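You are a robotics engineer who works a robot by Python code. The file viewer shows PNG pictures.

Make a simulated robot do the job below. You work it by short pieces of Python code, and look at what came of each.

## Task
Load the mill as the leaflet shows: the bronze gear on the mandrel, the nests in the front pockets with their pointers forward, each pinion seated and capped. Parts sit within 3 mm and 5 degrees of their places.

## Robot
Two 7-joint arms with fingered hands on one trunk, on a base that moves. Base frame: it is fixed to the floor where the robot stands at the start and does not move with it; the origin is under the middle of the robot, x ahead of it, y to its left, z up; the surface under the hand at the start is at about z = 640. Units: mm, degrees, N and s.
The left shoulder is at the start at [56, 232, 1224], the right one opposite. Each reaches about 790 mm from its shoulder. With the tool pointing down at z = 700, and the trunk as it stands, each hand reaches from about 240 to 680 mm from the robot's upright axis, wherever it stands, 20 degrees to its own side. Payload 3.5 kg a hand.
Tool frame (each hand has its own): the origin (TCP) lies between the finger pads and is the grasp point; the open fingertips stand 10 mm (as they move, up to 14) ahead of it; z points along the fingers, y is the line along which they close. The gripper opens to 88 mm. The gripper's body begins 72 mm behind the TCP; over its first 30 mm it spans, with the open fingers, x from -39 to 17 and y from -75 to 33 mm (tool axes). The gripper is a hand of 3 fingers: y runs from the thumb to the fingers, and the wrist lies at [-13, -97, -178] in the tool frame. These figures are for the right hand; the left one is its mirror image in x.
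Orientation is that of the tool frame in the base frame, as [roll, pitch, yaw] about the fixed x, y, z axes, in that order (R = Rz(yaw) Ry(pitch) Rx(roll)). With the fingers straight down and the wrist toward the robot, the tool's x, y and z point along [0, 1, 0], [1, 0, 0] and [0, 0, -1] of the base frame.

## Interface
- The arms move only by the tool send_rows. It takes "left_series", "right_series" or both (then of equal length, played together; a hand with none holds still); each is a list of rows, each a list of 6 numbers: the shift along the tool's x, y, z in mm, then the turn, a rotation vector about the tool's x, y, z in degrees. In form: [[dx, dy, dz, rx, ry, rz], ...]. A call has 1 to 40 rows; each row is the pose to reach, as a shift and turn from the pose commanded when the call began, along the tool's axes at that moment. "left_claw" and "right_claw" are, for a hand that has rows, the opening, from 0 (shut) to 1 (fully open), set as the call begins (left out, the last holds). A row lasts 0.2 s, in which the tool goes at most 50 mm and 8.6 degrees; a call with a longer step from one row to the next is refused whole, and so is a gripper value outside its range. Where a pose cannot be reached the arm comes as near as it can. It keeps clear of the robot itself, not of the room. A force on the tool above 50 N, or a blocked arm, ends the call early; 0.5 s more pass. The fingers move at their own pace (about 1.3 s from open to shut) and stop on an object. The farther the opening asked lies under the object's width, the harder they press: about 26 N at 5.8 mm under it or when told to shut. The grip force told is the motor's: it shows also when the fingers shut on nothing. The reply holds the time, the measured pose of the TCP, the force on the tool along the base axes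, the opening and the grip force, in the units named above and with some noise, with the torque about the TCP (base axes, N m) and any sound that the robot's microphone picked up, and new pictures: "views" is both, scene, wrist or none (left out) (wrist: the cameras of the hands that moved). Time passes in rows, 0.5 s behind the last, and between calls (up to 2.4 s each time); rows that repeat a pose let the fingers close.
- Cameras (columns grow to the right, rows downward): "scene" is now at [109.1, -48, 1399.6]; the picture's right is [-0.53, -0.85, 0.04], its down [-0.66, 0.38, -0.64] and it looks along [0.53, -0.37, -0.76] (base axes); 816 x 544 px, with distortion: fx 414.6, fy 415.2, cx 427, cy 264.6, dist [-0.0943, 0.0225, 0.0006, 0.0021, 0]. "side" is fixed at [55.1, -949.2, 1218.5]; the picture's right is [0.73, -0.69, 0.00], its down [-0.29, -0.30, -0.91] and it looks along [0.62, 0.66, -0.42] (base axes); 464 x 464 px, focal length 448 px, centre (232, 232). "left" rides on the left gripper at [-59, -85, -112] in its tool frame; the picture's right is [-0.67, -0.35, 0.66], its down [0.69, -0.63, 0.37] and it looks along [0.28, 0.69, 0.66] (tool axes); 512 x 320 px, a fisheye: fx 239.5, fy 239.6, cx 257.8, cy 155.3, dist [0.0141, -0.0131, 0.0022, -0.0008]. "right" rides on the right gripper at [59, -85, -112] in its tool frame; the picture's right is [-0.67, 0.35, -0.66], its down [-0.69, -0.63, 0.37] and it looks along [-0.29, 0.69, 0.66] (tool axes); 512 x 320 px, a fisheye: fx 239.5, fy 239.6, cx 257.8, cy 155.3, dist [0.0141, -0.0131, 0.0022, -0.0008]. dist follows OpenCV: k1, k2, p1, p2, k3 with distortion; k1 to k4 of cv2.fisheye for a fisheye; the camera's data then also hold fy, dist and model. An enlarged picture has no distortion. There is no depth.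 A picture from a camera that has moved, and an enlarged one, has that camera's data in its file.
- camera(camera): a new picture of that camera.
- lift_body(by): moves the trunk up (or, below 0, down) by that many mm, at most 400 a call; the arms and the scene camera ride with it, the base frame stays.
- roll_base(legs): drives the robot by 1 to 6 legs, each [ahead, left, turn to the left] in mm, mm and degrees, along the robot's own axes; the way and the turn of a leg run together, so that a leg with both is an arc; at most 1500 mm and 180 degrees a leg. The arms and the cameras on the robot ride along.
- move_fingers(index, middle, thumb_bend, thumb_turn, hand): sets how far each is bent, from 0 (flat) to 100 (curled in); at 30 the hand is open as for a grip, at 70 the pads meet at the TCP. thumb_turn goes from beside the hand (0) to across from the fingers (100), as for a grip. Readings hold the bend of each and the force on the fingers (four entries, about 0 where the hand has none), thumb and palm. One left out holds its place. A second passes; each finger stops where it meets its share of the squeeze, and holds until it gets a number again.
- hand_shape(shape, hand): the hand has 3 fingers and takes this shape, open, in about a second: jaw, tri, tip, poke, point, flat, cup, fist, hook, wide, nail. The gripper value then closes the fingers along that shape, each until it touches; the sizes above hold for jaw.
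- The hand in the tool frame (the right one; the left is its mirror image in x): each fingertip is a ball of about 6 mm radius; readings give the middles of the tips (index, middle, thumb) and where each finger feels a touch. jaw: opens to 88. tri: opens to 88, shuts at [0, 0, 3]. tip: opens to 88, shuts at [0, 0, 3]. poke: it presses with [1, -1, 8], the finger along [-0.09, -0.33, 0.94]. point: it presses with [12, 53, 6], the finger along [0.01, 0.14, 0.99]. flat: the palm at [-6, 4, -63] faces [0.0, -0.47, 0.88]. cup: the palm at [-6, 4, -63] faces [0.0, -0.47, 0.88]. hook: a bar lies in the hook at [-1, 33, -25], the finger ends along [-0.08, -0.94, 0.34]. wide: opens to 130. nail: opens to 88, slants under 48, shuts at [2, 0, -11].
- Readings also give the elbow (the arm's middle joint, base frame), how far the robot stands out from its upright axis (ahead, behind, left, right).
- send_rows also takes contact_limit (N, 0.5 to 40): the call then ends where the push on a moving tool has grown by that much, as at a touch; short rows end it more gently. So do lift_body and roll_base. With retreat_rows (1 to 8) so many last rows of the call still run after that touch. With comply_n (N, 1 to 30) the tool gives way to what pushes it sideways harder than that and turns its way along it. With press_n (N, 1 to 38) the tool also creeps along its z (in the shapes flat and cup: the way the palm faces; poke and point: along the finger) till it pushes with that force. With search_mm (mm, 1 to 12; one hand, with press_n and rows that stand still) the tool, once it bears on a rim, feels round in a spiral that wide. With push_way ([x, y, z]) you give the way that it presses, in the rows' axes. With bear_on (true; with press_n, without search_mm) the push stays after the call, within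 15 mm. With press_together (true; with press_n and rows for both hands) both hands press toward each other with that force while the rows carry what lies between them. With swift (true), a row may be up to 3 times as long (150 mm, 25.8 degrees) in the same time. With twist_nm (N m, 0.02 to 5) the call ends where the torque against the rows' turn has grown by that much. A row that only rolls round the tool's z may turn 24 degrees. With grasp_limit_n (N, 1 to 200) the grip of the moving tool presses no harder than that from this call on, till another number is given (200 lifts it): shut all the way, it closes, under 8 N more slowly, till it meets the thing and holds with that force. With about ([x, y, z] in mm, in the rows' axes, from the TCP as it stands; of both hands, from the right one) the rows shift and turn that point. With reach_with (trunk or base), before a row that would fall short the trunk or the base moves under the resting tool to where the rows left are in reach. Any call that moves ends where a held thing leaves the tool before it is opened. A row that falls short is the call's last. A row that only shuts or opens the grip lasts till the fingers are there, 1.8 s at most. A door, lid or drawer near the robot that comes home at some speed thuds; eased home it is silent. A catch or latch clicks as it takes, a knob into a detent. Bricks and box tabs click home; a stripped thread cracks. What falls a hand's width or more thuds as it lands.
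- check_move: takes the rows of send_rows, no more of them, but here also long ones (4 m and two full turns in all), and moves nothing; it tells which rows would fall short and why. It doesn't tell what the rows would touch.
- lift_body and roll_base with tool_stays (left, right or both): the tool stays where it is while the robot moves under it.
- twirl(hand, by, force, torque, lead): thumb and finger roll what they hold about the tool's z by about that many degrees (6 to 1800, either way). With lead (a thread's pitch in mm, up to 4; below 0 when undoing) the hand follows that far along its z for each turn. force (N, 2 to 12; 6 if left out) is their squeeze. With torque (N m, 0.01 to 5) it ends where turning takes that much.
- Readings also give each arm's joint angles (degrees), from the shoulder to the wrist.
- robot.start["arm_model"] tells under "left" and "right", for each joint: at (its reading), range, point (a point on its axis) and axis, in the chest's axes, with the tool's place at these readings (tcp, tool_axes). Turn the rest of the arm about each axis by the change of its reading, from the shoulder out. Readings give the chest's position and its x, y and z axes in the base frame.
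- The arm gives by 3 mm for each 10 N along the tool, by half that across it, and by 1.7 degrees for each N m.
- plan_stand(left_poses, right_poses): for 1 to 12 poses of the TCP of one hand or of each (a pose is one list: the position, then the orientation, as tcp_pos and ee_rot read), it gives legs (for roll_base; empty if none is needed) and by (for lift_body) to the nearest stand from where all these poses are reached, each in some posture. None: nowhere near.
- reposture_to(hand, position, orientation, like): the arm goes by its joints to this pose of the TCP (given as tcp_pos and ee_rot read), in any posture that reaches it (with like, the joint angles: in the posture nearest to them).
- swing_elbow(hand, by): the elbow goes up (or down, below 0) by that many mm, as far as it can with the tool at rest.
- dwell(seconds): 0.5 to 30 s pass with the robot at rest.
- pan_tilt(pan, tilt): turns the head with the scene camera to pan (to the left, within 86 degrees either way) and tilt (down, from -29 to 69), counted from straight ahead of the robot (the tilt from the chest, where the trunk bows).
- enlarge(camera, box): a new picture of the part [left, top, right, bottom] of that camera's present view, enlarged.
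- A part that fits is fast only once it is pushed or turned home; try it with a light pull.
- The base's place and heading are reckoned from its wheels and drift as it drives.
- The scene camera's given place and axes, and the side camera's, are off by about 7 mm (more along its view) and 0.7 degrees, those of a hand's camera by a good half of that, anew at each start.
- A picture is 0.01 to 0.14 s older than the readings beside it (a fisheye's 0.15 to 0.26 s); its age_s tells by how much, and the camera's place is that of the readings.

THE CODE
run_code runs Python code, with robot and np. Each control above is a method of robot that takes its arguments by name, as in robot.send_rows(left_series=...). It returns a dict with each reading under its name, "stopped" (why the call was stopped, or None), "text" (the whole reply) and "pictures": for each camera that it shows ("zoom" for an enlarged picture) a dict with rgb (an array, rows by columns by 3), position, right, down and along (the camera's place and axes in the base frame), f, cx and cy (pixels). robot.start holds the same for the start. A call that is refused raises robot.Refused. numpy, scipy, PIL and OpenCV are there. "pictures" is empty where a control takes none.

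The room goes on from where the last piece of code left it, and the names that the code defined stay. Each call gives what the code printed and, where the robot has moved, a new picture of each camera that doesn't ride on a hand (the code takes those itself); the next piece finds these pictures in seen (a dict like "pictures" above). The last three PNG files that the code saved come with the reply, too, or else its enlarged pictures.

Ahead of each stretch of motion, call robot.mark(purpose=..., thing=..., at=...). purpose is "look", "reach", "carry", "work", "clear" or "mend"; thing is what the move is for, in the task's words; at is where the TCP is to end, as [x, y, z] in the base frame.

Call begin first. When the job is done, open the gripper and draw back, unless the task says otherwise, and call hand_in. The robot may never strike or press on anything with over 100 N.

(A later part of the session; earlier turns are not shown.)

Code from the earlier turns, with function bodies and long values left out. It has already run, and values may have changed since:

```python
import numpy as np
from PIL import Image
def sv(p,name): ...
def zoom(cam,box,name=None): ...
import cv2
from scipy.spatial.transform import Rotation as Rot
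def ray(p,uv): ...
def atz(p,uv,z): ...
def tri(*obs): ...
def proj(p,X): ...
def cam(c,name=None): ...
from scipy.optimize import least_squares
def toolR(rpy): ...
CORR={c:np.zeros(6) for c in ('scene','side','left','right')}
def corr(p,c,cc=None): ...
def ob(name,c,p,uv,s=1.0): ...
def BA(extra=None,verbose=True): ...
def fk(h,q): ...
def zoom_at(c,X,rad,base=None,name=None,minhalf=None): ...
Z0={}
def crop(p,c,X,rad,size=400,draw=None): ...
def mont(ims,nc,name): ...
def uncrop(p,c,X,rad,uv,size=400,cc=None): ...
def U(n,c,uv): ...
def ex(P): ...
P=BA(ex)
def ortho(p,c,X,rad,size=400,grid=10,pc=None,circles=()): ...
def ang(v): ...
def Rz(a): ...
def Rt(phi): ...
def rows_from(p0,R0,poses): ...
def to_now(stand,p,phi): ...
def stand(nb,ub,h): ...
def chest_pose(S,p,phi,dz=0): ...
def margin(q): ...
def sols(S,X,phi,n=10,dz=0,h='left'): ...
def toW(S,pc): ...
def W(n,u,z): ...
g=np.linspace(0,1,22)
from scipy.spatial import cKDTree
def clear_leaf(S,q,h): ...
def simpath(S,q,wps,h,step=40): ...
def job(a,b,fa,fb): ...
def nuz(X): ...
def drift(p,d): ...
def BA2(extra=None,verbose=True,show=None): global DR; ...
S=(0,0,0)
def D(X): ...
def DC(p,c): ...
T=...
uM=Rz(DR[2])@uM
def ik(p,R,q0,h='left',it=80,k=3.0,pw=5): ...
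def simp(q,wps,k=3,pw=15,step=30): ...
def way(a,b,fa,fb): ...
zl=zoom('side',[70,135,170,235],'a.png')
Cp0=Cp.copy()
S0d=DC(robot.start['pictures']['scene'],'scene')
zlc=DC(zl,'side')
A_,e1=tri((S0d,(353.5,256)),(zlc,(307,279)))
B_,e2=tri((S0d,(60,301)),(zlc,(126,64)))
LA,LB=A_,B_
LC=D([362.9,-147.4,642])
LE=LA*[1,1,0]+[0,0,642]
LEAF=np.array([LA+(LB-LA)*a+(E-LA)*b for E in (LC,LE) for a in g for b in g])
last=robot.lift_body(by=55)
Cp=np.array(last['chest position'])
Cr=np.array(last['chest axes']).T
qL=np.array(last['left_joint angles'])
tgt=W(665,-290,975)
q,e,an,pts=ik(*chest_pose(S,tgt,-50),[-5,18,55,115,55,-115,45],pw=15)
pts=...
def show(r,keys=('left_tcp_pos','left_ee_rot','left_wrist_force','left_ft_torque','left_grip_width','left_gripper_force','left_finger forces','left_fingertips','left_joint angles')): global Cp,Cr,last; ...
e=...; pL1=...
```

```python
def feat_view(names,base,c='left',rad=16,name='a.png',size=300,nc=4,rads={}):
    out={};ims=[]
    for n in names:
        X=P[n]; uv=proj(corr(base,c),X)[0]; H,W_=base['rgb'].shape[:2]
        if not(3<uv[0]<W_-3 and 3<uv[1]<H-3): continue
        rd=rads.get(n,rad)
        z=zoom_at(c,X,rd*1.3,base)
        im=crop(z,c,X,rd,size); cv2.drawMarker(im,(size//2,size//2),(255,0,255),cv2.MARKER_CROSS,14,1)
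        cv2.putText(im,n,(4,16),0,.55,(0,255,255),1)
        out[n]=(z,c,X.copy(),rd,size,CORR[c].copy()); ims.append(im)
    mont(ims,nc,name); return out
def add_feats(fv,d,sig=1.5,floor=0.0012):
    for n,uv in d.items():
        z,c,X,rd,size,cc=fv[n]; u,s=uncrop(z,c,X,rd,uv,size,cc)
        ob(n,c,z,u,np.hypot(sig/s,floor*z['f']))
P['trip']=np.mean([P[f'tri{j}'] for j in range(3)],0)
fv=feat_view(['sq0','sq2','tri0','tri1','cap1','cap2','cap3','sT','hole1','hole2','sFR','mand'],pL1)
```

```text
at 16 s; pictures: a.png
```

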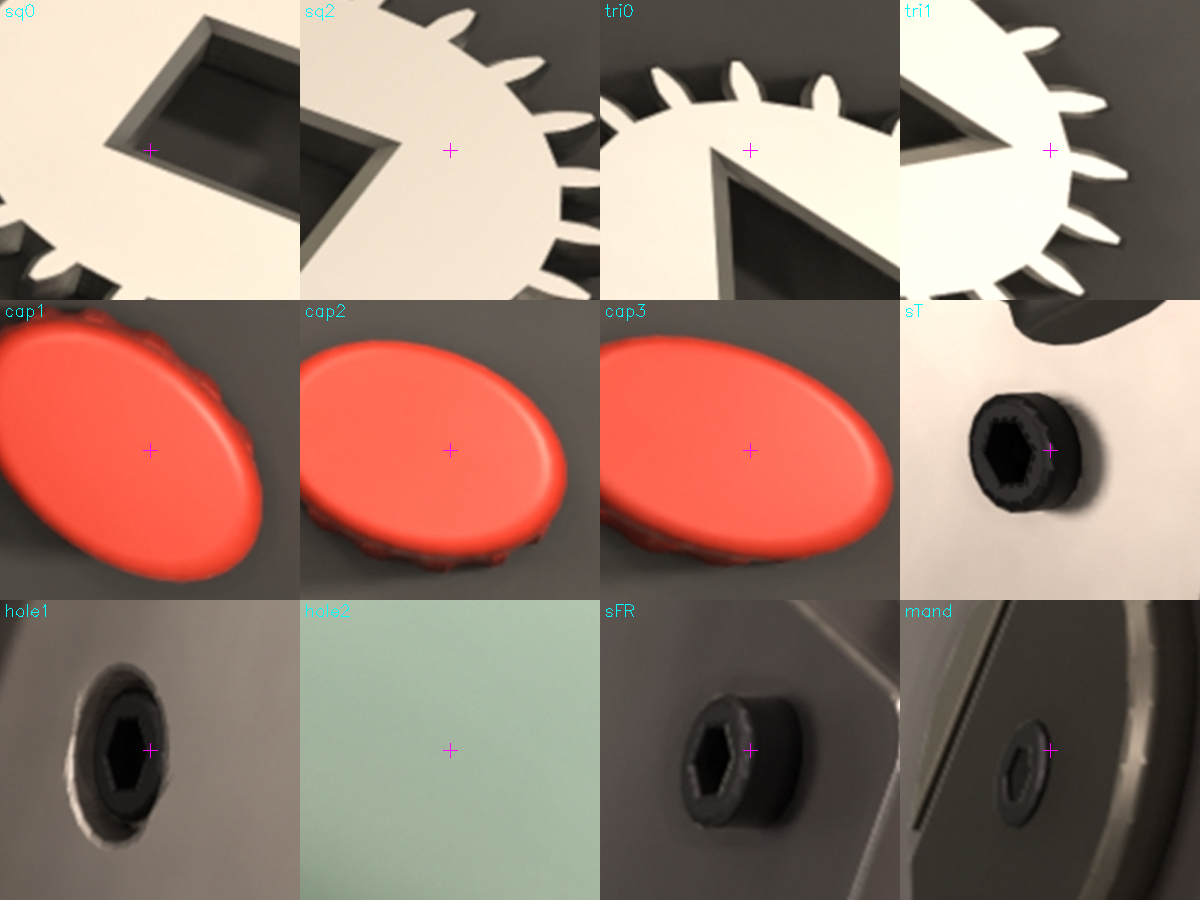

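```python
np.set_printoptions(precision=2,suppress=True,linewidth=160)
add_feats(fv,dict(sq0=(104,145),sq2=(402,143),tri0=(710,147),tri1=(1012,146),cap1=(120,451),cap2=(421,447),cap3=(712,446),sT=(1010,453),hole1=(116,756),sFR=(714,761),mand=(1019,773)))
BA2(ex,show=['Opin','Gpin','Bpin','cap1','cap2','cap3','hexp','sqp','mand','sT','sP','hole1'])
# gear centre from the fixed cameras: chamfer's outer circle, edge fit
def edgefit(views,model,x0,search=2.0,iters=3,prior=None,pol=0,dbg=None,minc=6):
    """views: list of (corrected pic dict); model(x)-> list over views of (pts Nx3, outward nrm Nx3)"""
    x=np.array(x0,float)
    for it in range(iters):
        meas=[]
        for vi,pc in enumerate(views):
            X,Nn=model(x,vi); uv=proj(pc,X); dn=proj(pc,X+Nn*0.1)-uv
            tt=np.roll(uv,-1,0)-np.roll(uv,1,0)
            tg_=proj(pc,X+np.cross([0,0,1],Nn)*0.1)-uv; nn=np.stack([tg_[:,1],-tg_[:,0]],1); nn/=np.linalg.norm(nn,axis=1)[:,None]
            nn*=np.sign((nn*dn).sum(1))[:,None]
            sc=pc['f']/np.mean((X-pc['position'])@pc['along'])
            L=max(3,search*sc/(1+it*0.7)); s=np.arange(-L,L+.01,.5)
            pts=uv[:,None]+nn[:,None]*s[None,:,None]
            im=cv2.GaussianBlur(np.asarray(pc['rgb']).astype(np.float32),(0,0),1.2)
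            pr=cv2.remap(im,pts[...,0].astype(np.float32),pts[...,1].astype(np.float32),cv2.INTER_LINEAR,borderValue=(np.nan,)*3)
            gr=np.gradient(pr,axis=1)*2
            gm=np.linalg.norm(gr,axis=2) if pol==0 else (pol(gr) if callable(pol) else np.maximum(pol*gr.sum(2)/1.7,0))
            gm=np.nan_to_num(gm); gw=gm*np.exp(-.5*(s/L)**2); j=gw.argmax(1); ok=(gm[np.arange(len(j)),j]>minc/6)&(j>0)&(j<len(s)-1)
            jj=np.clip(j,1,len(s)-2); a,b,c=[gm[np.arange(len(j)),jj+k] for k in(-1,0,1)]
            off=s[jj]+.5*np.clip(.5*(a-c)/(a-2*b+c-1e-9),-1,1)
            meas.append((uv+nn*off[:,None],nn,ok,sc))
        def res(x):
            r=[]
            for vi,pc in enumerate(views):
                m,nn,ok,sc=meas[vi]; r.append((((proj(pc,model(x,vi)[0])-m)*nn).sum(1)/sc)[ok]/0.15)
            if prior is not None: r.append(prior(x))
            return np.concatenate(r)
        sol=least_squares(res,x,loss='cauchy',f_scale=1.0); x=sol.x
    info=(len(sol.fun),int((np.abs(sol.fun)<1.5).sum()),round(float(np.median(np.abs(sol.fun))*.15),3))
    if dbg is not None:
        for vi,pc in enumerate(views):
            im=np.ascontiguousarray(pc['rgb']).astype(np.uint8).copy(); m,nn,ok,sc=meas[vi]
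            for a in proj(pc,model(x,vi)[0]): cv2.circle(im,(int(a[0]*16),int(a[1]*16)),16,(255,0,255),-1,cv2.LINE_AA,4)
            h,w=im.shape[:2]; o=np.zeros((544,544,3),np.uint8); x0_=max(0,(w-544)//2); im=im[:544,x0_:x0_+544]; o[:im.shape[0],:im.shape[1]]=im
            dbg.append(o)
    return x,info
def circ(c,r,a0=0,a1=360,n=72):
    t=np.radians(np.linspace(a0,a1,n,endpoint=(a1-a0)<360)); Nn=np.stack([np.cos(t),np.sin(t),0*t],1)
    return np.array(c)+r*Nn,Nn
dbg=[]
vs=[DC(Z0['gear',c],c) for c in ('scene','side','right','left')]
xg,info=edgefit(vs,lambda x,vi:circ(x[:3],x[3]),[*D([716.5,-275,P['hole1'][2]+12.7]),25.4],search=1.0,dbg=dbg); print(xg,info)
mont(dbg,2,'a.png')
```

```text
scene [ 3.21  4.84 12.34 -0.4   0.28 -0.29] [1.66 2.57 1.71 0.15 0.14 0.1 ]
side [ 4.69  0.04 -2.04 -0.01  0.1  -0.19] [2.63 2.54 2.76 0.12 0.13 0.15]
left [ 0.4   0.92 -1.12  0.14 -0.43  0.17] [1.67 1.66 2.16 0.13 0.16 0.11]
right [ 5.21  0.42  3.34 -0.12  0.33 -0.02] [2.04 1.47 1.76 0.16 0.16 0.11]
drift [ 0.77 -0.04  1.99] [0.9  0.99 0.12]
Opin [ 380.6 -274.1  689. ] [1.2 1.  2.6]
Gpin [ 353.4 -376.5  689. ] [1.2 1.1 2.6]
Bpin [ 328.3 -478.9  689. ] [1.3 1.3 2.6]
cap1 [ 500.  -344.2  659.6] [1.5 1.2 2.7]
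cap2 [ 467.1 -461.5  659.6] [1.5 1.5 2.7]
cap3 [ 412.1 -451.   659.6] [1.3 1.3 2.7]
hexp [ 482.8 -279.4  656.4] [1.5 1.2 2.7]
sqp [ 430.9 -514.7  656.4] [1.5 1.6 2.7]
mand [ 887.8 -298.1  872.9] [2.9 2.1 2.8]
sT [ 628.8 -356.6  855.8] [2.  1.6 2.6]
sP [ 862.5 -204.3  866.3] [3.  2.  2.9]
hole1 [ 749.8 -314.8  850.4] [2.3 1.8 2.7]
rms 0.4929861817522315 [('Btip', 'scene', array([-0.2, -2. ]))]
[ 729.14 -251.25  862.54   24.97] (235, 101, 0.301)
at 16 s; pictures: a.png
```

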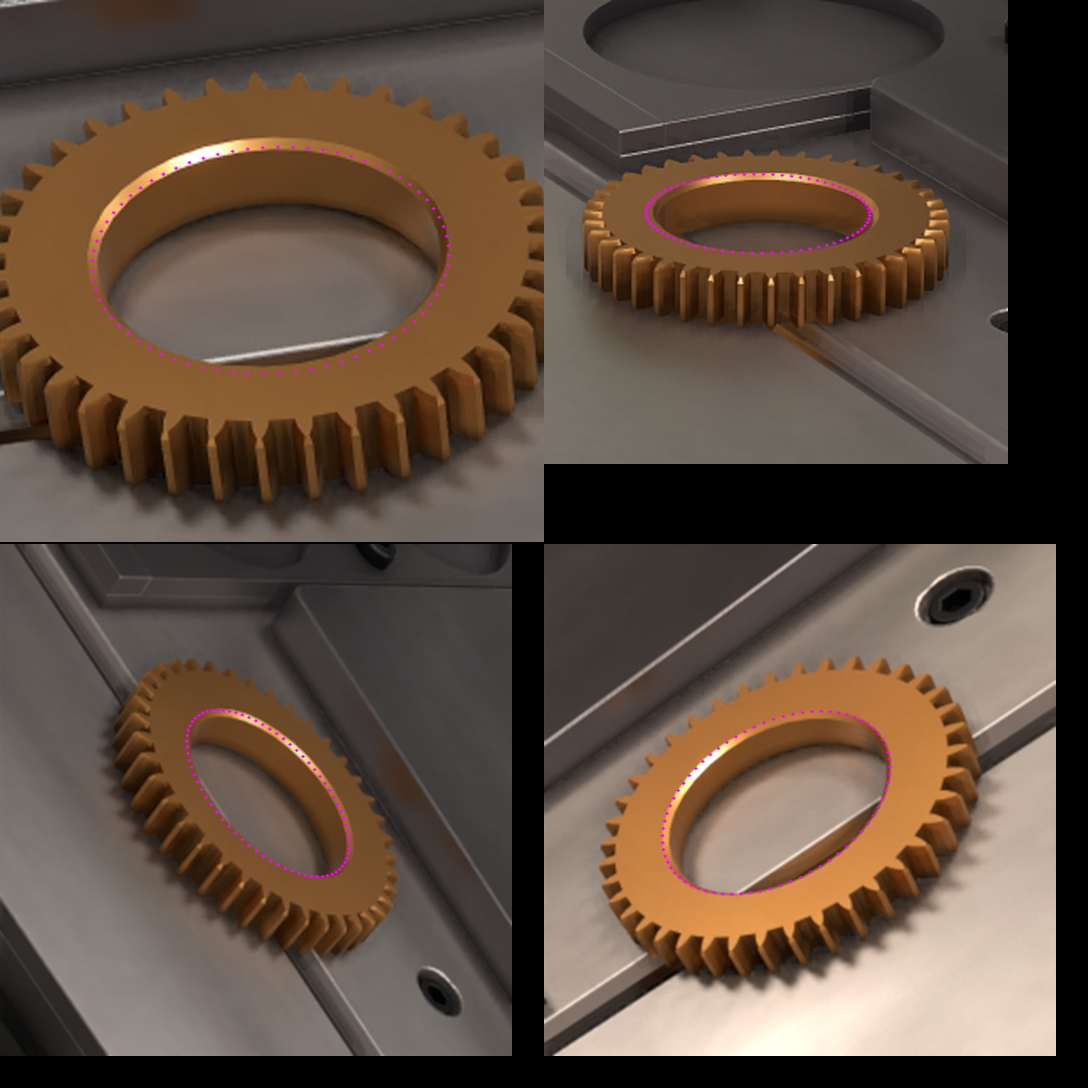

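```python
from scipy.interpolate import PchipInterpolator, CubicSpline
from scipy.ndimage import gaussian_filter1d
def cur(): return np.array(last['left_tcp_pos'],float),toolR(last['left_ee_rot'])
def curphi():
    R=cur()[1]; return ang(R[:,1])
def plan(wps,vmax=40,wmax=7.0,smooth=25,acc=12,hold=0,vend=None,Rend=None):
    """wps: list of (pos,phi); corners rounded; returns poses per row"""
    p0,R0=cur(); f0=curphi()
    A=np.array([[*p0,f0]]+[[*p,f] for p,f in wps],float); A[:,3]=np.degrees(np.unwrap(np.radians(A[:,3])))
    k=vmax/wmax; Bm=A*[1,1,1,k]
    seg=np.maximum(np.linalg.norm(np.diff(Bm[:,:3],axis=0),axis=1),np.abs(np.diff(Bm[:,3])))+1e-6; s=np.r_[0,np.cumsum(seg)]
    ss=np.linspace(0,s[-1],max(int(s[-1]),20)); Q=np.stack([np.interp(ss,s,Bm[:,i]) for i in range(4)],1)
    if len(wps)>1 and smooth:
        n=len(Q); ext=np.r_[2*Q[0]-Q[:0:-1],Q,2*Q[-1]-Q[-2::-1]]
        Q=gaussian_filter1d(ext,smooth/(ss[1]-ss[0]),axis=0)[n-1:2*n-1]
    d=np.maximum(np.linalg.norm(np.diff(Q[:,:3],axis=0),axis=1),np.abs(np.diff(Q[:,3]))); s=np.r_[0,np.cumsum(d)]+np.arange(len(Q))*1e-9
    v=np.minimum(vmax,np.sqrt(2*acc*np.maximum(np.minimum(s,(s[-1]-s)*(vend or 0.7)),0))+1e-3)
    t=np.r_[0,np.cumsum(np.diff(s)/np.maximum((v[1:]+v[:-1])/2,1e-3))]
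    n=max(int(np.ceil(t[-1])),1); tt=np.linspace(0,t[-1],n+1)[1:]
    Qs=np.stack([np.interp(tt,t,Q[:,i]) for i in range(4)],1); Qs[:,3]/=k
    tilt0=Rot.from_matrix(Rt(f0).T@R0).as_rotvec(); tilt1=np.zeros(3) if Rend is None else np.radians(Rend)
    poses=[(q[:3],Rt(q[3])@Rot.from_rotvec(tilt0+(tilt1-tilt0)*(i+1)/n).as_matrix()) for i,q in enumerate(Qs)]
    return poses+[poses[-1]]*hold
def predict(poses,k=1):
    q=np.array(last['left_joint angles']); out=[]
    for p,R in poses:
        q,e,a,pts=ik(Cr.T@(p-Cp),Cr.T@R,q,it=15,k=k,pw=9); out.append((e+a,margin(q).min(),clear_leaf(S,q,'left')))
    o=np.array(out); return 'pred err %.1f margin %.0f leaf %.0f'%(o[:,0].max(),o[:,1].min(),o[:,2].min())+' q '+str(q.round())+' elbow '+str(nuz(toW(S,pts[3])).round())
def go(poses,check=True,dry=False,**kw):
    rows=rows_from(*cur(),poses)
    if check:
        t=robot.check_move(left_series=rows)['text']
        if dry or 'every row is in reach' not in t: print(len(rows),'rows;',t.split('\n')[0],predict(poses))
        if 'every row is in reach' not in t: raise RuntimeError('not in reach')
    if dry: return
    r=robot.send_rows(left_series=rows,**kw); show(r); return r
G=np.array([729.4,-251.4,862.6])
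ps=plan([(G+[0,0,75],-48),(G+[0,0,42],-48)],smooth=15,hold=1)
go(ps,dry=True); print(predict(ps))
go(ps)
pL2=cam('left','a.png')
zg=zoom_at('left',G,50,pL2,'b.png')
```

```text
12 rows; every row is in reach pred err 0.0 margin 19 leaf 51 q [-24.  14.  73. 108.  64. -90.  17.] elbow [441.  86. 998.]
pred err 0.0 margin 19 leaf 51 q [-24.  14.  73. 108.  64. -90.  17.] elbow [441.  86. 998.]
t 18.3 stopped None tcp_pos [728.7, -249.2, 905.0] | ee_rot [180.0, 0.0, 42.0] | wrist_force [0.3, -0.7, 0.5] | ft_torque [-0.03, 0.0, 0.0] | grip_width 87.6 | gripper_force 0.2 | finger forces [0.0, 0.0, 0.1, 0.1, 0.0, 0.0] | fingertips [[-5.1, 49.4, 2.0], [9.0, 50.3, 3.1], [0.7, -49.7, 0.9]] | joint angles [-23.6, 13.9, 73.3, 108.3, 64.3, -90.6, 16.6]
  elbow [ 436.83   84.1  1001.3 ] leaf 73 chest [101.9, -25.9, 1256.8] base [97.3, -44.6, -103.6]
  * left joints allow a turn about the tool's z of [250.0, -180.0]
at 18 s; pictures: scene, side, a.png, b.png
```

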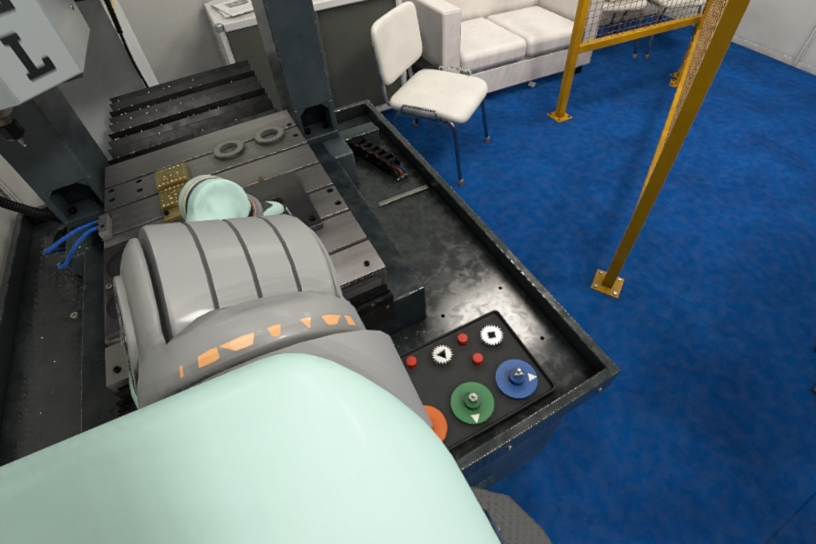

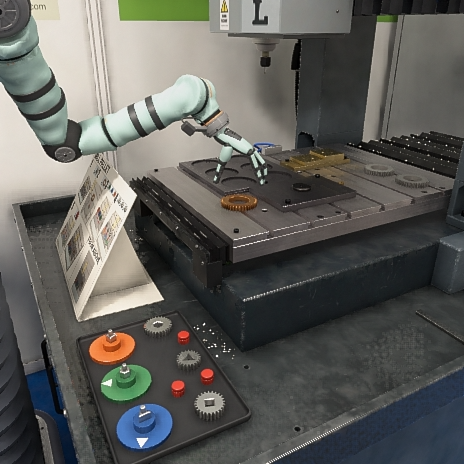

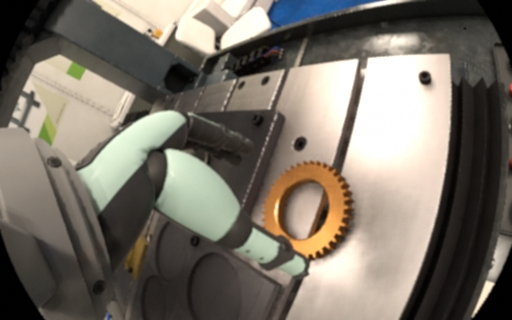

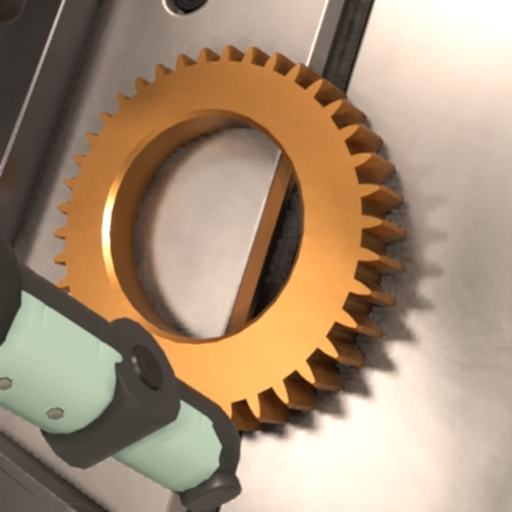

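```python
fv=feat_view(['sT','hole1','hole2','hole3','sFR','sP'],pL2,rad=12)
zs=zoom('side',[200,120,290,215],'b.png')
```

```text
at 18 s; pictures: a.png, b.png
```

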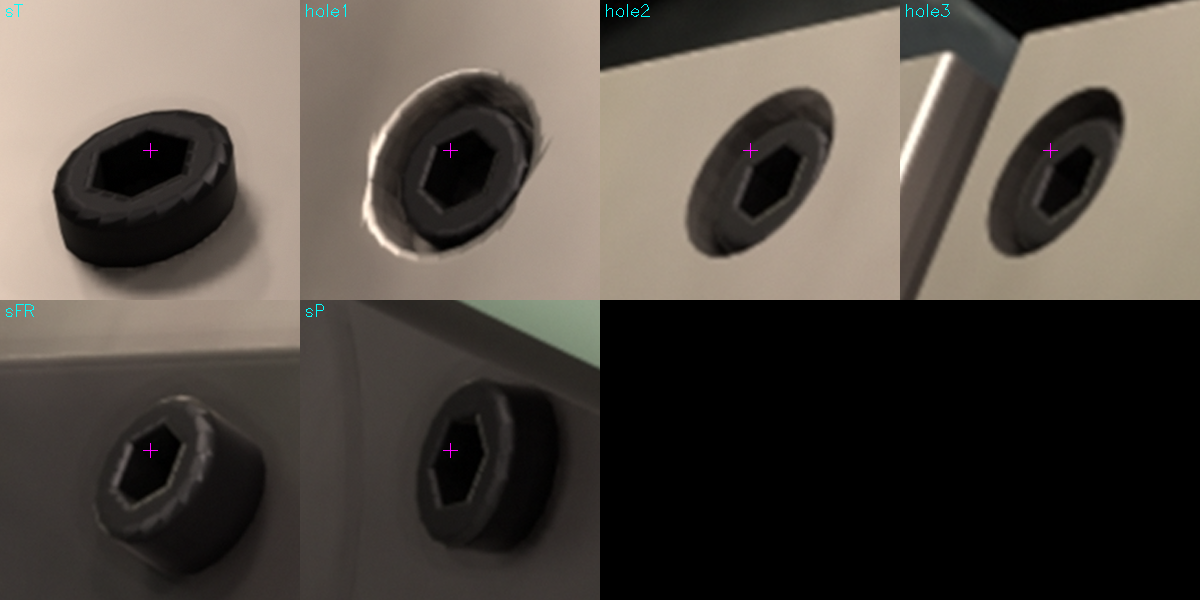

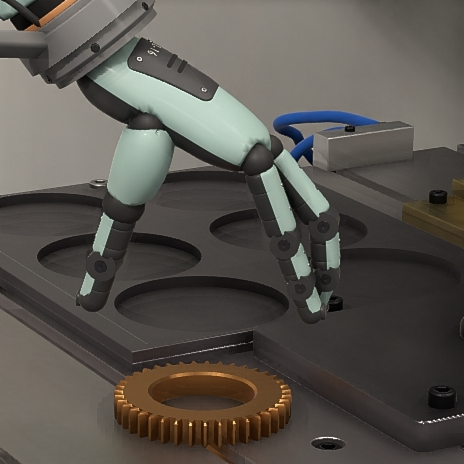

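```python
add_feats(fv,dict(sT=(144,165),hole1=(452,165),hole2=(760,171),hole3=(1056,171),sFR=(149,465),sP=(457,462)))
BA2(ex,show=['Opin','hexp','mand','sT','sP','hole1'])
def tipsW(r=None):
    r=r or last; return np.array(r['left_tcp_pos'])+np.array(r['left_fingertips'])@toolR(r['left_ee_rot']).T
def overlay(pc,curves=(),balls=(),up=2):
    im=cv2.resize(np.ascontiguousarray(pc['rgb']).astype(np.uint8),None,fx=up,fy=up,interpolation=cv2.INTER_CUBIC)
    for cv_ in curves:
        for a in proj(pc,cv_): cv2.circle(im,(int(((a[0]+.5)*up-.5)*16),int(((a[1]+.5)*up-.5)*16)),18,(255,0,255),-1,cv2.LINE_AA,4)
    for b in balls:
        d=b-pc['position']; d/=np.linalg.norm(d); e1=np.cross(d,[0,0,1]); e1/=np.linalg.norm(e1); e2=np.cross(d,e1); t=np.linspace(0,2*np.pi,28)
        for a in proj(pc,b+6*(np.outer(np.cos(t),e1)+np.outer(np.sin(t),e2))): cv2.circle(im,(int(((a[0]+.5)*up-.5)*16),int(((a[1]+.5)*up-.5)*16)),14,(255,255,0),-1,cv2.LINE_AA,4)
    return im
dbg=[]
xg,info=edgefit([corr(zg,'left'),DC(zs,'side'),DC(Z0['gear','scene'],'scene')],lambda x,vi:circ(x[:3],x[3]),[729.4,-251.4,862.6,25.3],search=1.5,dbg=dbg); print(xg,info)
zt=zoom_at('left',np.array(last['left_tcp_pos'])+[0,0,-15],75,pL2)
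Image.fromarray(overlay(DC(zs,'side'),[circ(xg[:3],xg[3])[0]],tipsW())).save('a.png')
Image.fromarray(overlay(corr(zt,'left'),[circ(xg[:3],xg[3])[0],circ(xg[:3],40.5)[0]],tipsW())).save('b.png')
```

```text
scene [ 2.33  4.07 12.43 -0.44  0.27 -0.37] [1.54 2.52 1.69 0.15 0.13 0.08]
side [ 7.55  0.04 -2.45 -0.05  0.02 -0.14] [2.11 2.46 2.14 0.11 0.11 0.14]
left [-0.69  1.48  0.13  0.14 -0.42  0.08] [1.5  1.5  2.   0.1  0.15 0.07]
right [ 5.79 -0.23  4.5  -0.13  0.27 -0.08] [2.02 1.35 1.68 0.15 0.15 0.1 ]
drift [ 0.23 -0.43  2.04] [0.83 0.82 0.1 ]
Opin [ 381.5 -274.1  687.6] [1.1 0.9 2.4]
hexp [ 483.9 -279.2  654.8] [1.3 1.  2.4]
mand [ 890.6 -297.2  871.4] [2.2 1.6 2.7]
sT [ 631.  -356.3  854.2] [1.3 1.3 2.3]
sP [ 864.7 -203.1  864.5] [2.3 1.4 2.6]
hole1 [ 752.4 -314.1  848.5] [1.5 1.4 2.4]
rms 0.49513790376380984 [('Btip', 'scene', array([-0.1, -2.1]))]
[ 732.78 -250.85  859.94   24.08] (213, 154, 0.103)
at 18 s; pictures: a.png, b.png
```

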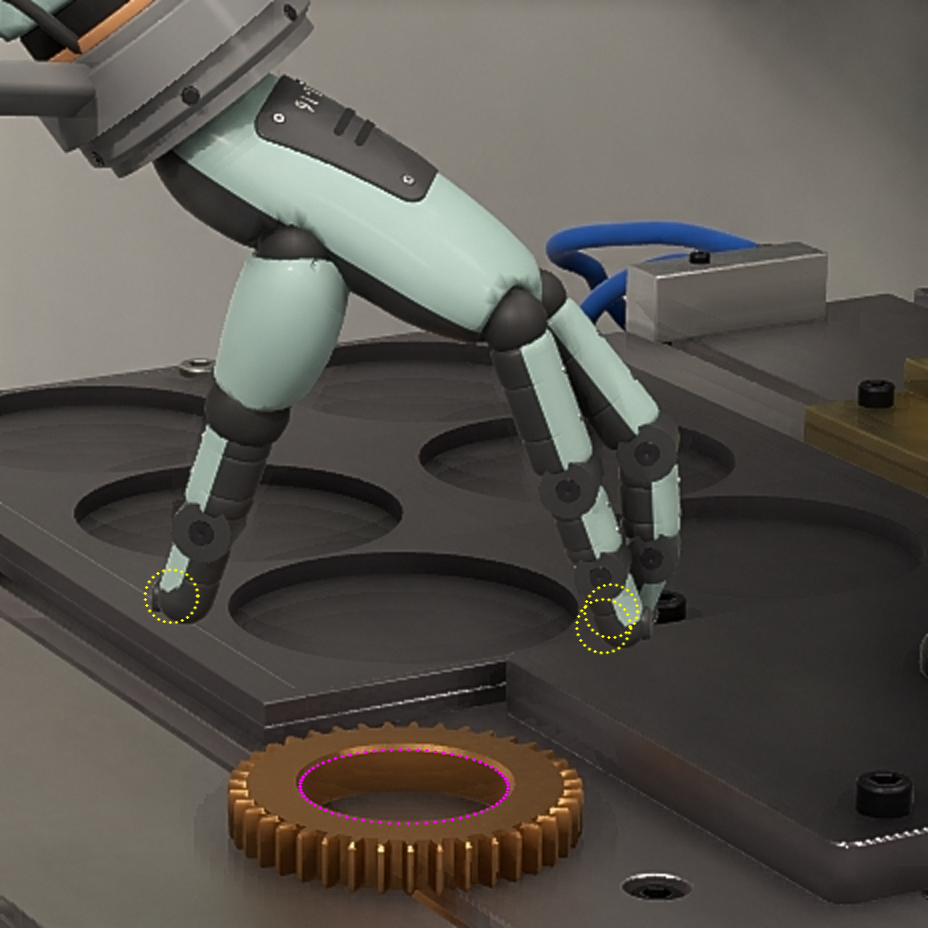

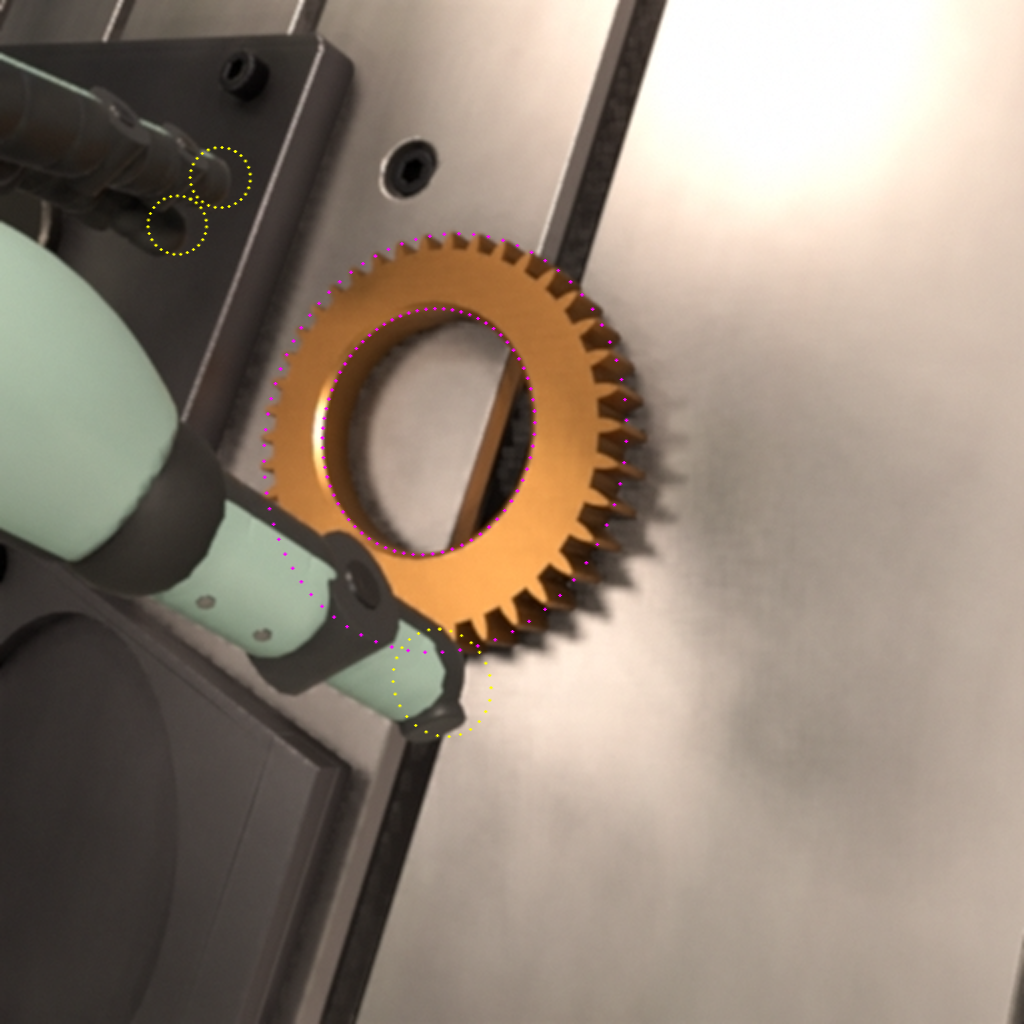

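```python
FIX={}
tw=tipsW()
for i,n in enumerate(('fi','fm','ft')): FIX[n+'1']=tw[i]; P[n+'1']=tw[i].copy()
for n,uv in dict(fi1=(203,178),fm1=(168,226),ft1=(420,683)).items(): ob(n,'left',zt,np.array(uv)/2,0.7*zt['f']/160)
for n,uv in dict(fi1=(620,620),ft1=(184,596)).items(): ob(n,'side',zs,np.array(uv)/2,1.3)
ex0=ex
def ex(P): return ex0(P)+[v for n,X in FIX.items() for v in (P[n]-X)/0.4]
BA2(ex,show=['Opin','hexp','mand','sT','sP','hole1'])
dbg=[]
xg,info=edgefit([corr(zg,'left'),DC(zs,'side'),DC(Z0['gear','scene'],'scene')],lambda x,vi:circ(x[:3],x[3]),[*(P['hole1']+[-19.8,63.2,11.4]),24.1],search=1.0,dbg=dbg); print(xg,info)
Image.fromarray(overlay(DC(zs,'side'),[circ(xg[:3],xg[3])[0]],tipsW())).save('a.png')
Image.fromarray(overlay(corr(zt,'left'),[circ(xg[:3],xg[3])[0],circ(xg[:3]+[0,0,1],40.5)[0]],tipsW())).save('b.png')
```

```text
scene [ 2.84  4.46 13.25 -0.5   0.36 -0.26] [1.48 2.12 0.62 0.13 0.12 0.06]
side [ 3.52  0.82 -1.11 -0.03  0.13 -0.06] [1.45 1.87 1.51 0.1  0.09 0.11]
left [ 1.69  0.66 -1.62  0.01 -0.44  0.16] [0.49 0.55 0.69 0.08 0.1  0.05]
right [ 4.9   0.63  3.55 -0.23  0.26  0.02] [1.43 1.15 0.81 0.13 0.15 0.08]
drift [-0.77 -1.41  2.21] [0.71 0.66 0.08]
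Opin [ 379.1 -274.   689. ] [0.6 0.5 1.1]
hexp [ 481.1 -279.1  656.4] [0.8 0.6 0.9]
mand [ 886.4 -297.   872. ] [1.5 0.7 1. ]
sT [ 628.1 -356.   854.3] [0.6 0.5 0.7]
sP [ 860.4 -203.2  865.3] [1.6 0.6 1.1]
hole1 [ 749.1 -313.8  848.8] [0.7 0.5 0.7]
rms 0.5316516310959535 [('Btip', 'scene', array([-0.1, -2.6]))]
[ 729.22 -250.79  860.55   23.96] (214, 164, 0.114)
at 18 s; pictures: a.png, b.png
```

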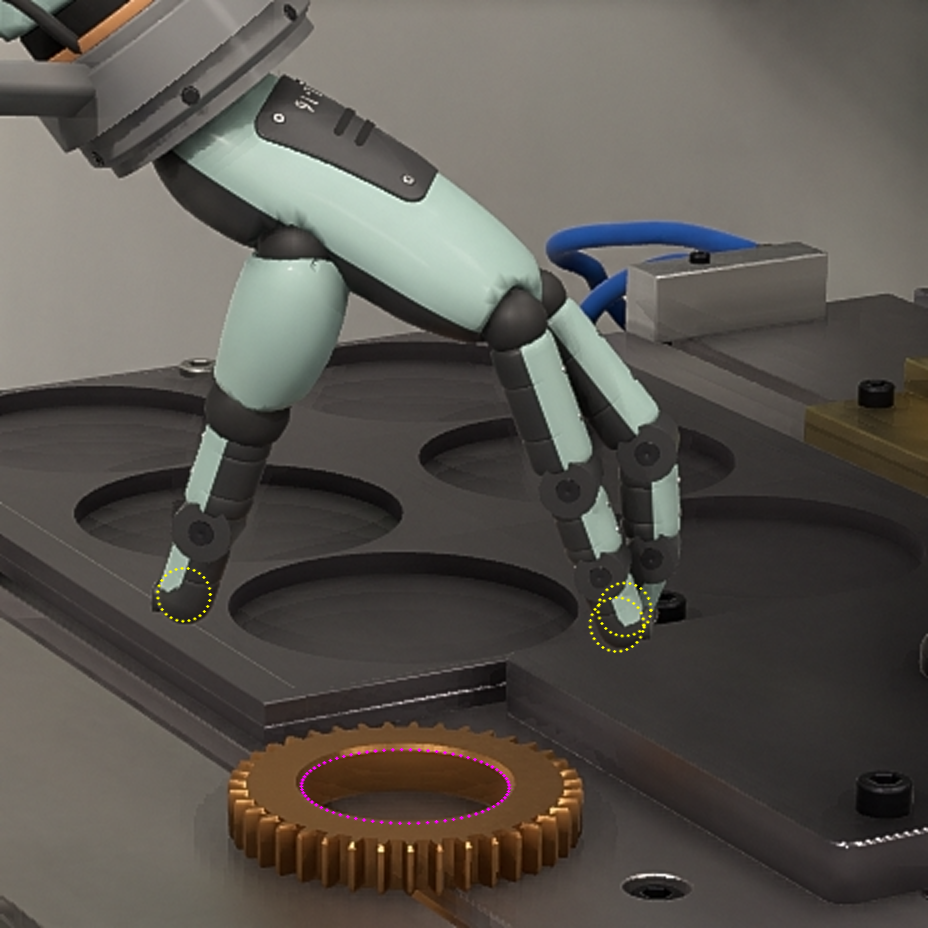

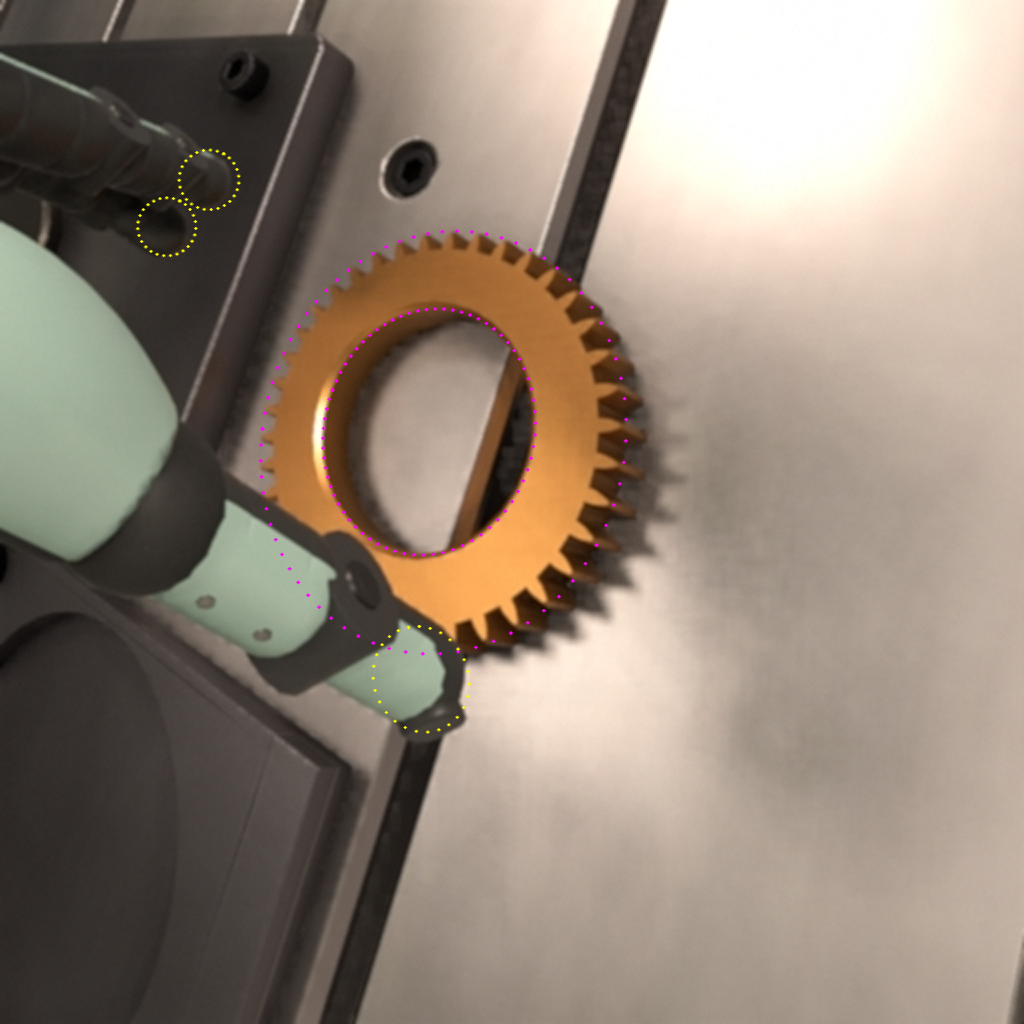

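```python
def tcp_for(center,phi,off=(1.5,0)):
    return np.array(center,float)-Rt(phi)@[off[0],off[1],0]
tg_=tcp_for([729.4,-250.8,859.8],-48)
r=go(plan([(tg_,-48)],vmax=10,acc=4),contact_limit=4)
if r['stopped'] is None:
    r=robot.send_rows(left_series=[[0]*6],left_claw=0.0,grasp_limit_n=20); show(r)
pL3=cam('left'); zt=zoom_at('left',np.array(last['left_tcp_pos']),62,pL3,'a.png')
zs=zoom('side',[200,150,280,230],'b.png')
```

```text
t 20.9 stopped None tcp_pos [728.9, -253.0, 860.9] | ee_rot [180.0, 0.0, 42.0] | wrist_force [-0.3, 0.2, 0.5] | ft_torque [0.02, -0.01, 0.02] | grip_width 87.7 | gripper_force 0.1 | finger forces [0.0, 0.0, 0.0, 0.1, 0.3, 0.0] | fingertips [[-5.1, 49.4, 2.0], [9.0, 50.3, 3.1], [0.7, -49.7, 0.9]] | joint angles [-21.0, 11.2, 72.1, 102.4, 58.8, -82.4, 9.0]
  elbow [425.05  68.7  988.8 ] leaf 56 chest [101.8, -26.0, 1256.4] base [97.3, -44.6, -103.6]
  * left joints allow a turn about the tool's z of [250.0, -180.0]
t 22.6 stopped None tcp_pos [729.0, -253.2, 861.2] | ee_rot [180.0, 0.0, 42.0] | wrist_force [-0.8, 0.7, -0.3] | ft_torque [0.02, 0.04, 0.02] | grip_width 74.1 | gripper_force 20.1 | finger forces [12.7, 7.0, 0.0, 0.0, 20.7, 0.0] | fingertips [[-5.5, 41.6, 3.4], [10.2, 40.9, 2.6], [0.0, -45.4, 1.1]] | joint angles [-21.0, 11.3, 72.0, 102.4, 58.8, -82.5, 9.2]
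  elbow [428.78  70.78 989.5 ] leaf 56 chest [101.7, -25.7, 1256.3] base [97.3, -44.6, -103.6]
  * left_mean force [-0.27, 0.31, 0.14]
  * left_touch [[-4.8, 39.3, 2.1], [8.7, 38.2, 2.8], [0.2, -42.4, -1.6]]
  * right_mean force [0.13, 0.23, -0.28]
  * left joints allow a turn about the tool's z of [250.0, -180.0]
at 23 s; pictures: scene, side, a.png, b.png
```

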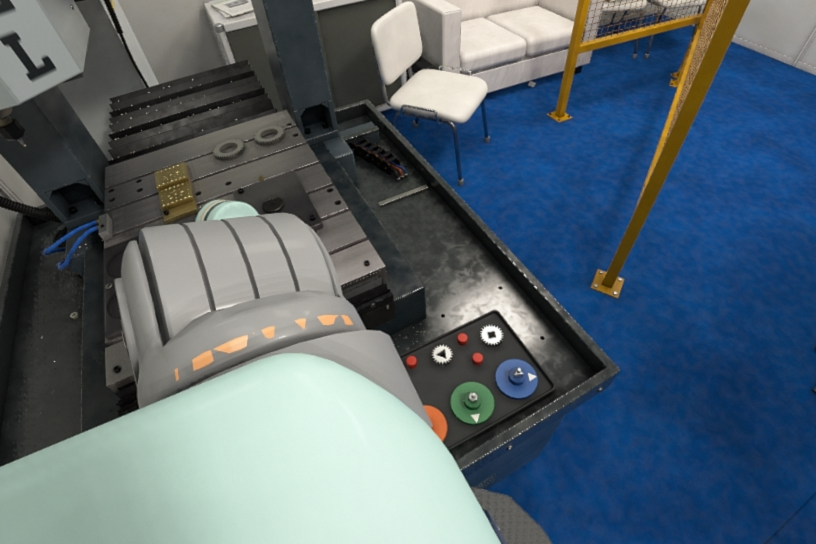

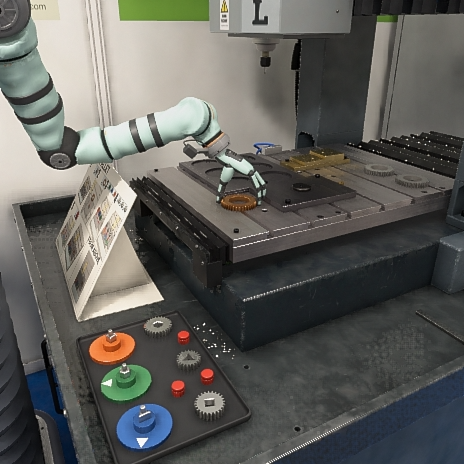

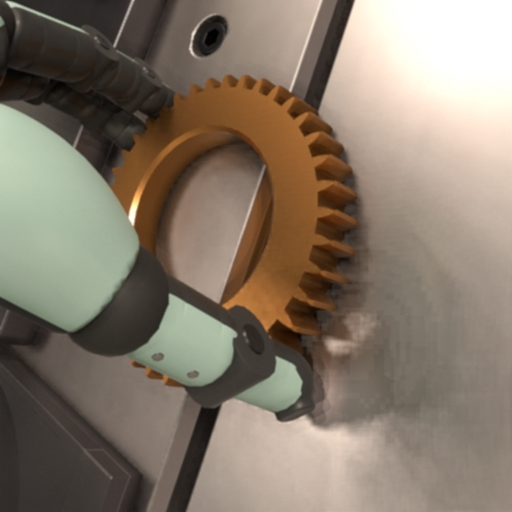

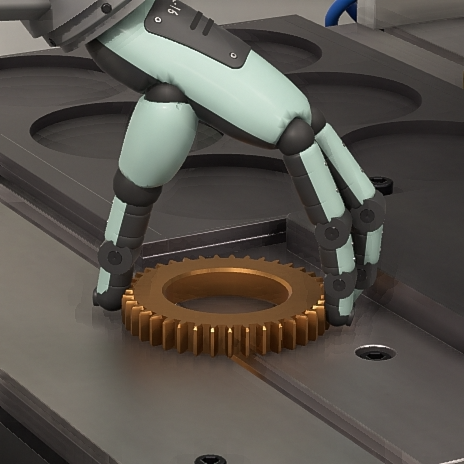

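```python
dbg=[]
xg2,info=edgefit([corr(zt,'left'),DC(zs,'side')],lambda x,vi:circ(x[:3],24.0),xg[:3],search=1.5,dbg=dbg); print(xg2,info)
p_,R_=cur(); gin=R_.T@(xg2-p_); print('in hand',gin)
vs=[DC(Z0['mand',c],c) for c in ('scene','side','right','left')]+[corr(fv_z,'left') for fv_z in []]
def mm(x,vi):
    a=ang(vs[vi]['position']-x[:3]); 
    A,N1=circ(x[:3],x[3],50,285,40); B,N2=circ([x[0],x[1],x[4]],x[5],a-70,a+70,30)
    return np.r_[A,B],np.r_[N1,N2]
xm,info=edgefit(vs,mm,[*P['mand'][:2],P['mand'][2]-1,21.8,P['mand'][2]-7.5,23.5],search=1.0,dbg=dbg,minc=3); print(xm,info)
mont(dbg,3,'a.png')
```

```text
[ 728.43 -252.1   860.87] (128, 74, 0.165)
in hand [ 0.31 -1.2   0.33]
[ 887.02 -296.17  871.23   22.11  864.94   24.04] (250, 127, 0.222)
at 23 s; pictures: a.png
```

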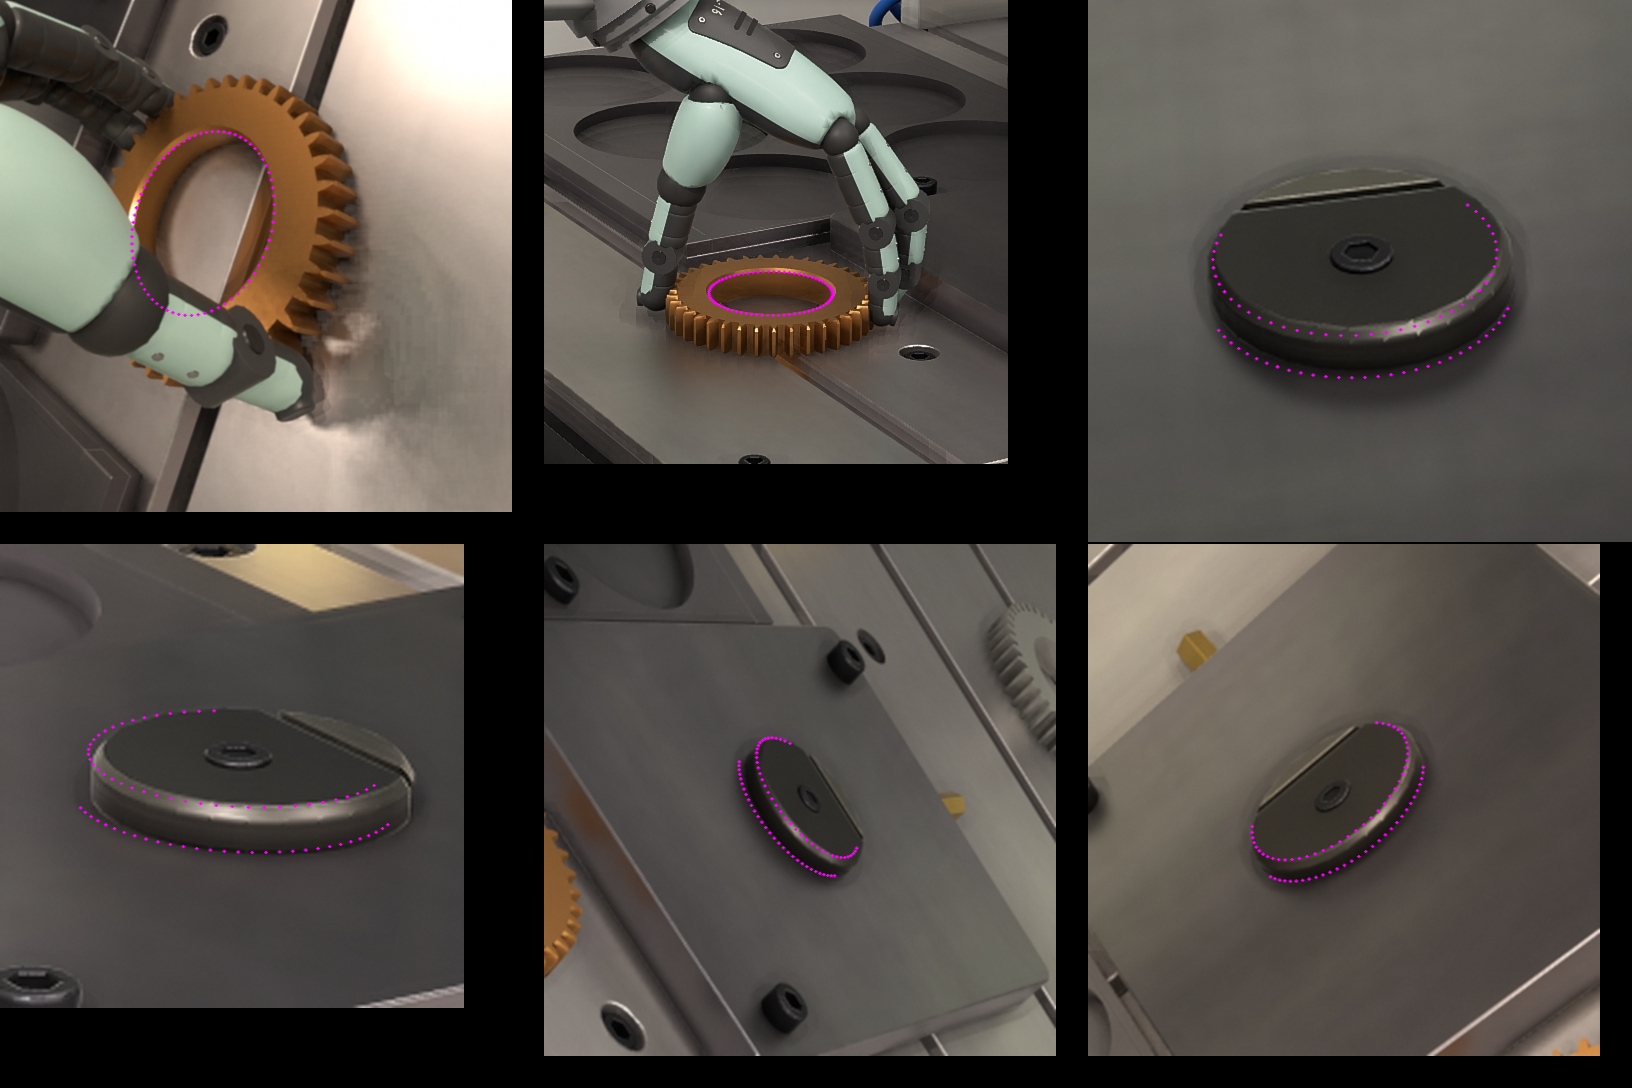

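```python
robot.mark(purpose='carry',thing='bronze gear onto the mandrel',at=[886.4,-297.0,877.5])
p_,_=cur(); hov=tcp_for([886.4,-297,894],-30,gin[:2])
ps=plan([(p_+[0,0,40],-48),(hov+[0,0,7],-30),(hov,-30)],vmax=28,acc=7,smooth=9,hold=2)
print(predict(ps))
r=go(ps)
pL4=cam('left'); zt=zoom_at('left',np.array(last['left_tcp_pos'])+[0,0,-8],48,pL4,'b.png')
zs=zoom('side',[262,140,340,218],'c.png')
fv=feat_view(['mand','sFR','sBL','hole2','hole3','hole1'],pL4,rad=12,nc=3)
```

```text
pred err 0.0 margin 34 leaf 57 q [-11.  40.  74.  64.  45. -74.  18.] elbow [ 562.    8. 1049.]
t 26.5 stopped None tcp_pos [886.8, -299.1, 893.1] | ee_rot [-179.6, -0.5, 59.8] | wrist_force [0.9, 0.3, -3.5] | ft_torque [0.02, 0.0, 0.02] | grip_width 74.1 | gripper_force 19.8 | finger forces [13.0, 7.1, 0.0, 0.1, 19.7, 0.0] | fingertips [[-5.2, 40.8, 2.8], [10.3, 40.9, 4.8], [0.0, -45.4, 1.1]] | joint angles [-11.7, 40.8, 73.5, 63.3, 46.2, -73.7, 17.7]
  elbow [ 558.68   11.01 1053.3 ] leaf 91 chest [103.5, -26.8, 1255.5] base [97.3, -44.6, -103.6]
  * left_mean force [0.26, 0.1, -2.69]
  * left_touch [[-5.5, 39.1, 1.6], [9.0, 37.8, 3.8], [-0.4, -42.4, 0.9]]
  * right_mean force [0.06, 0.18, 0.19]
  * left joints allow a turn about the tool's z of [40.0, -90.0]
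at 27 s; pictures: scene, side, b.png, c.png, a.png
```

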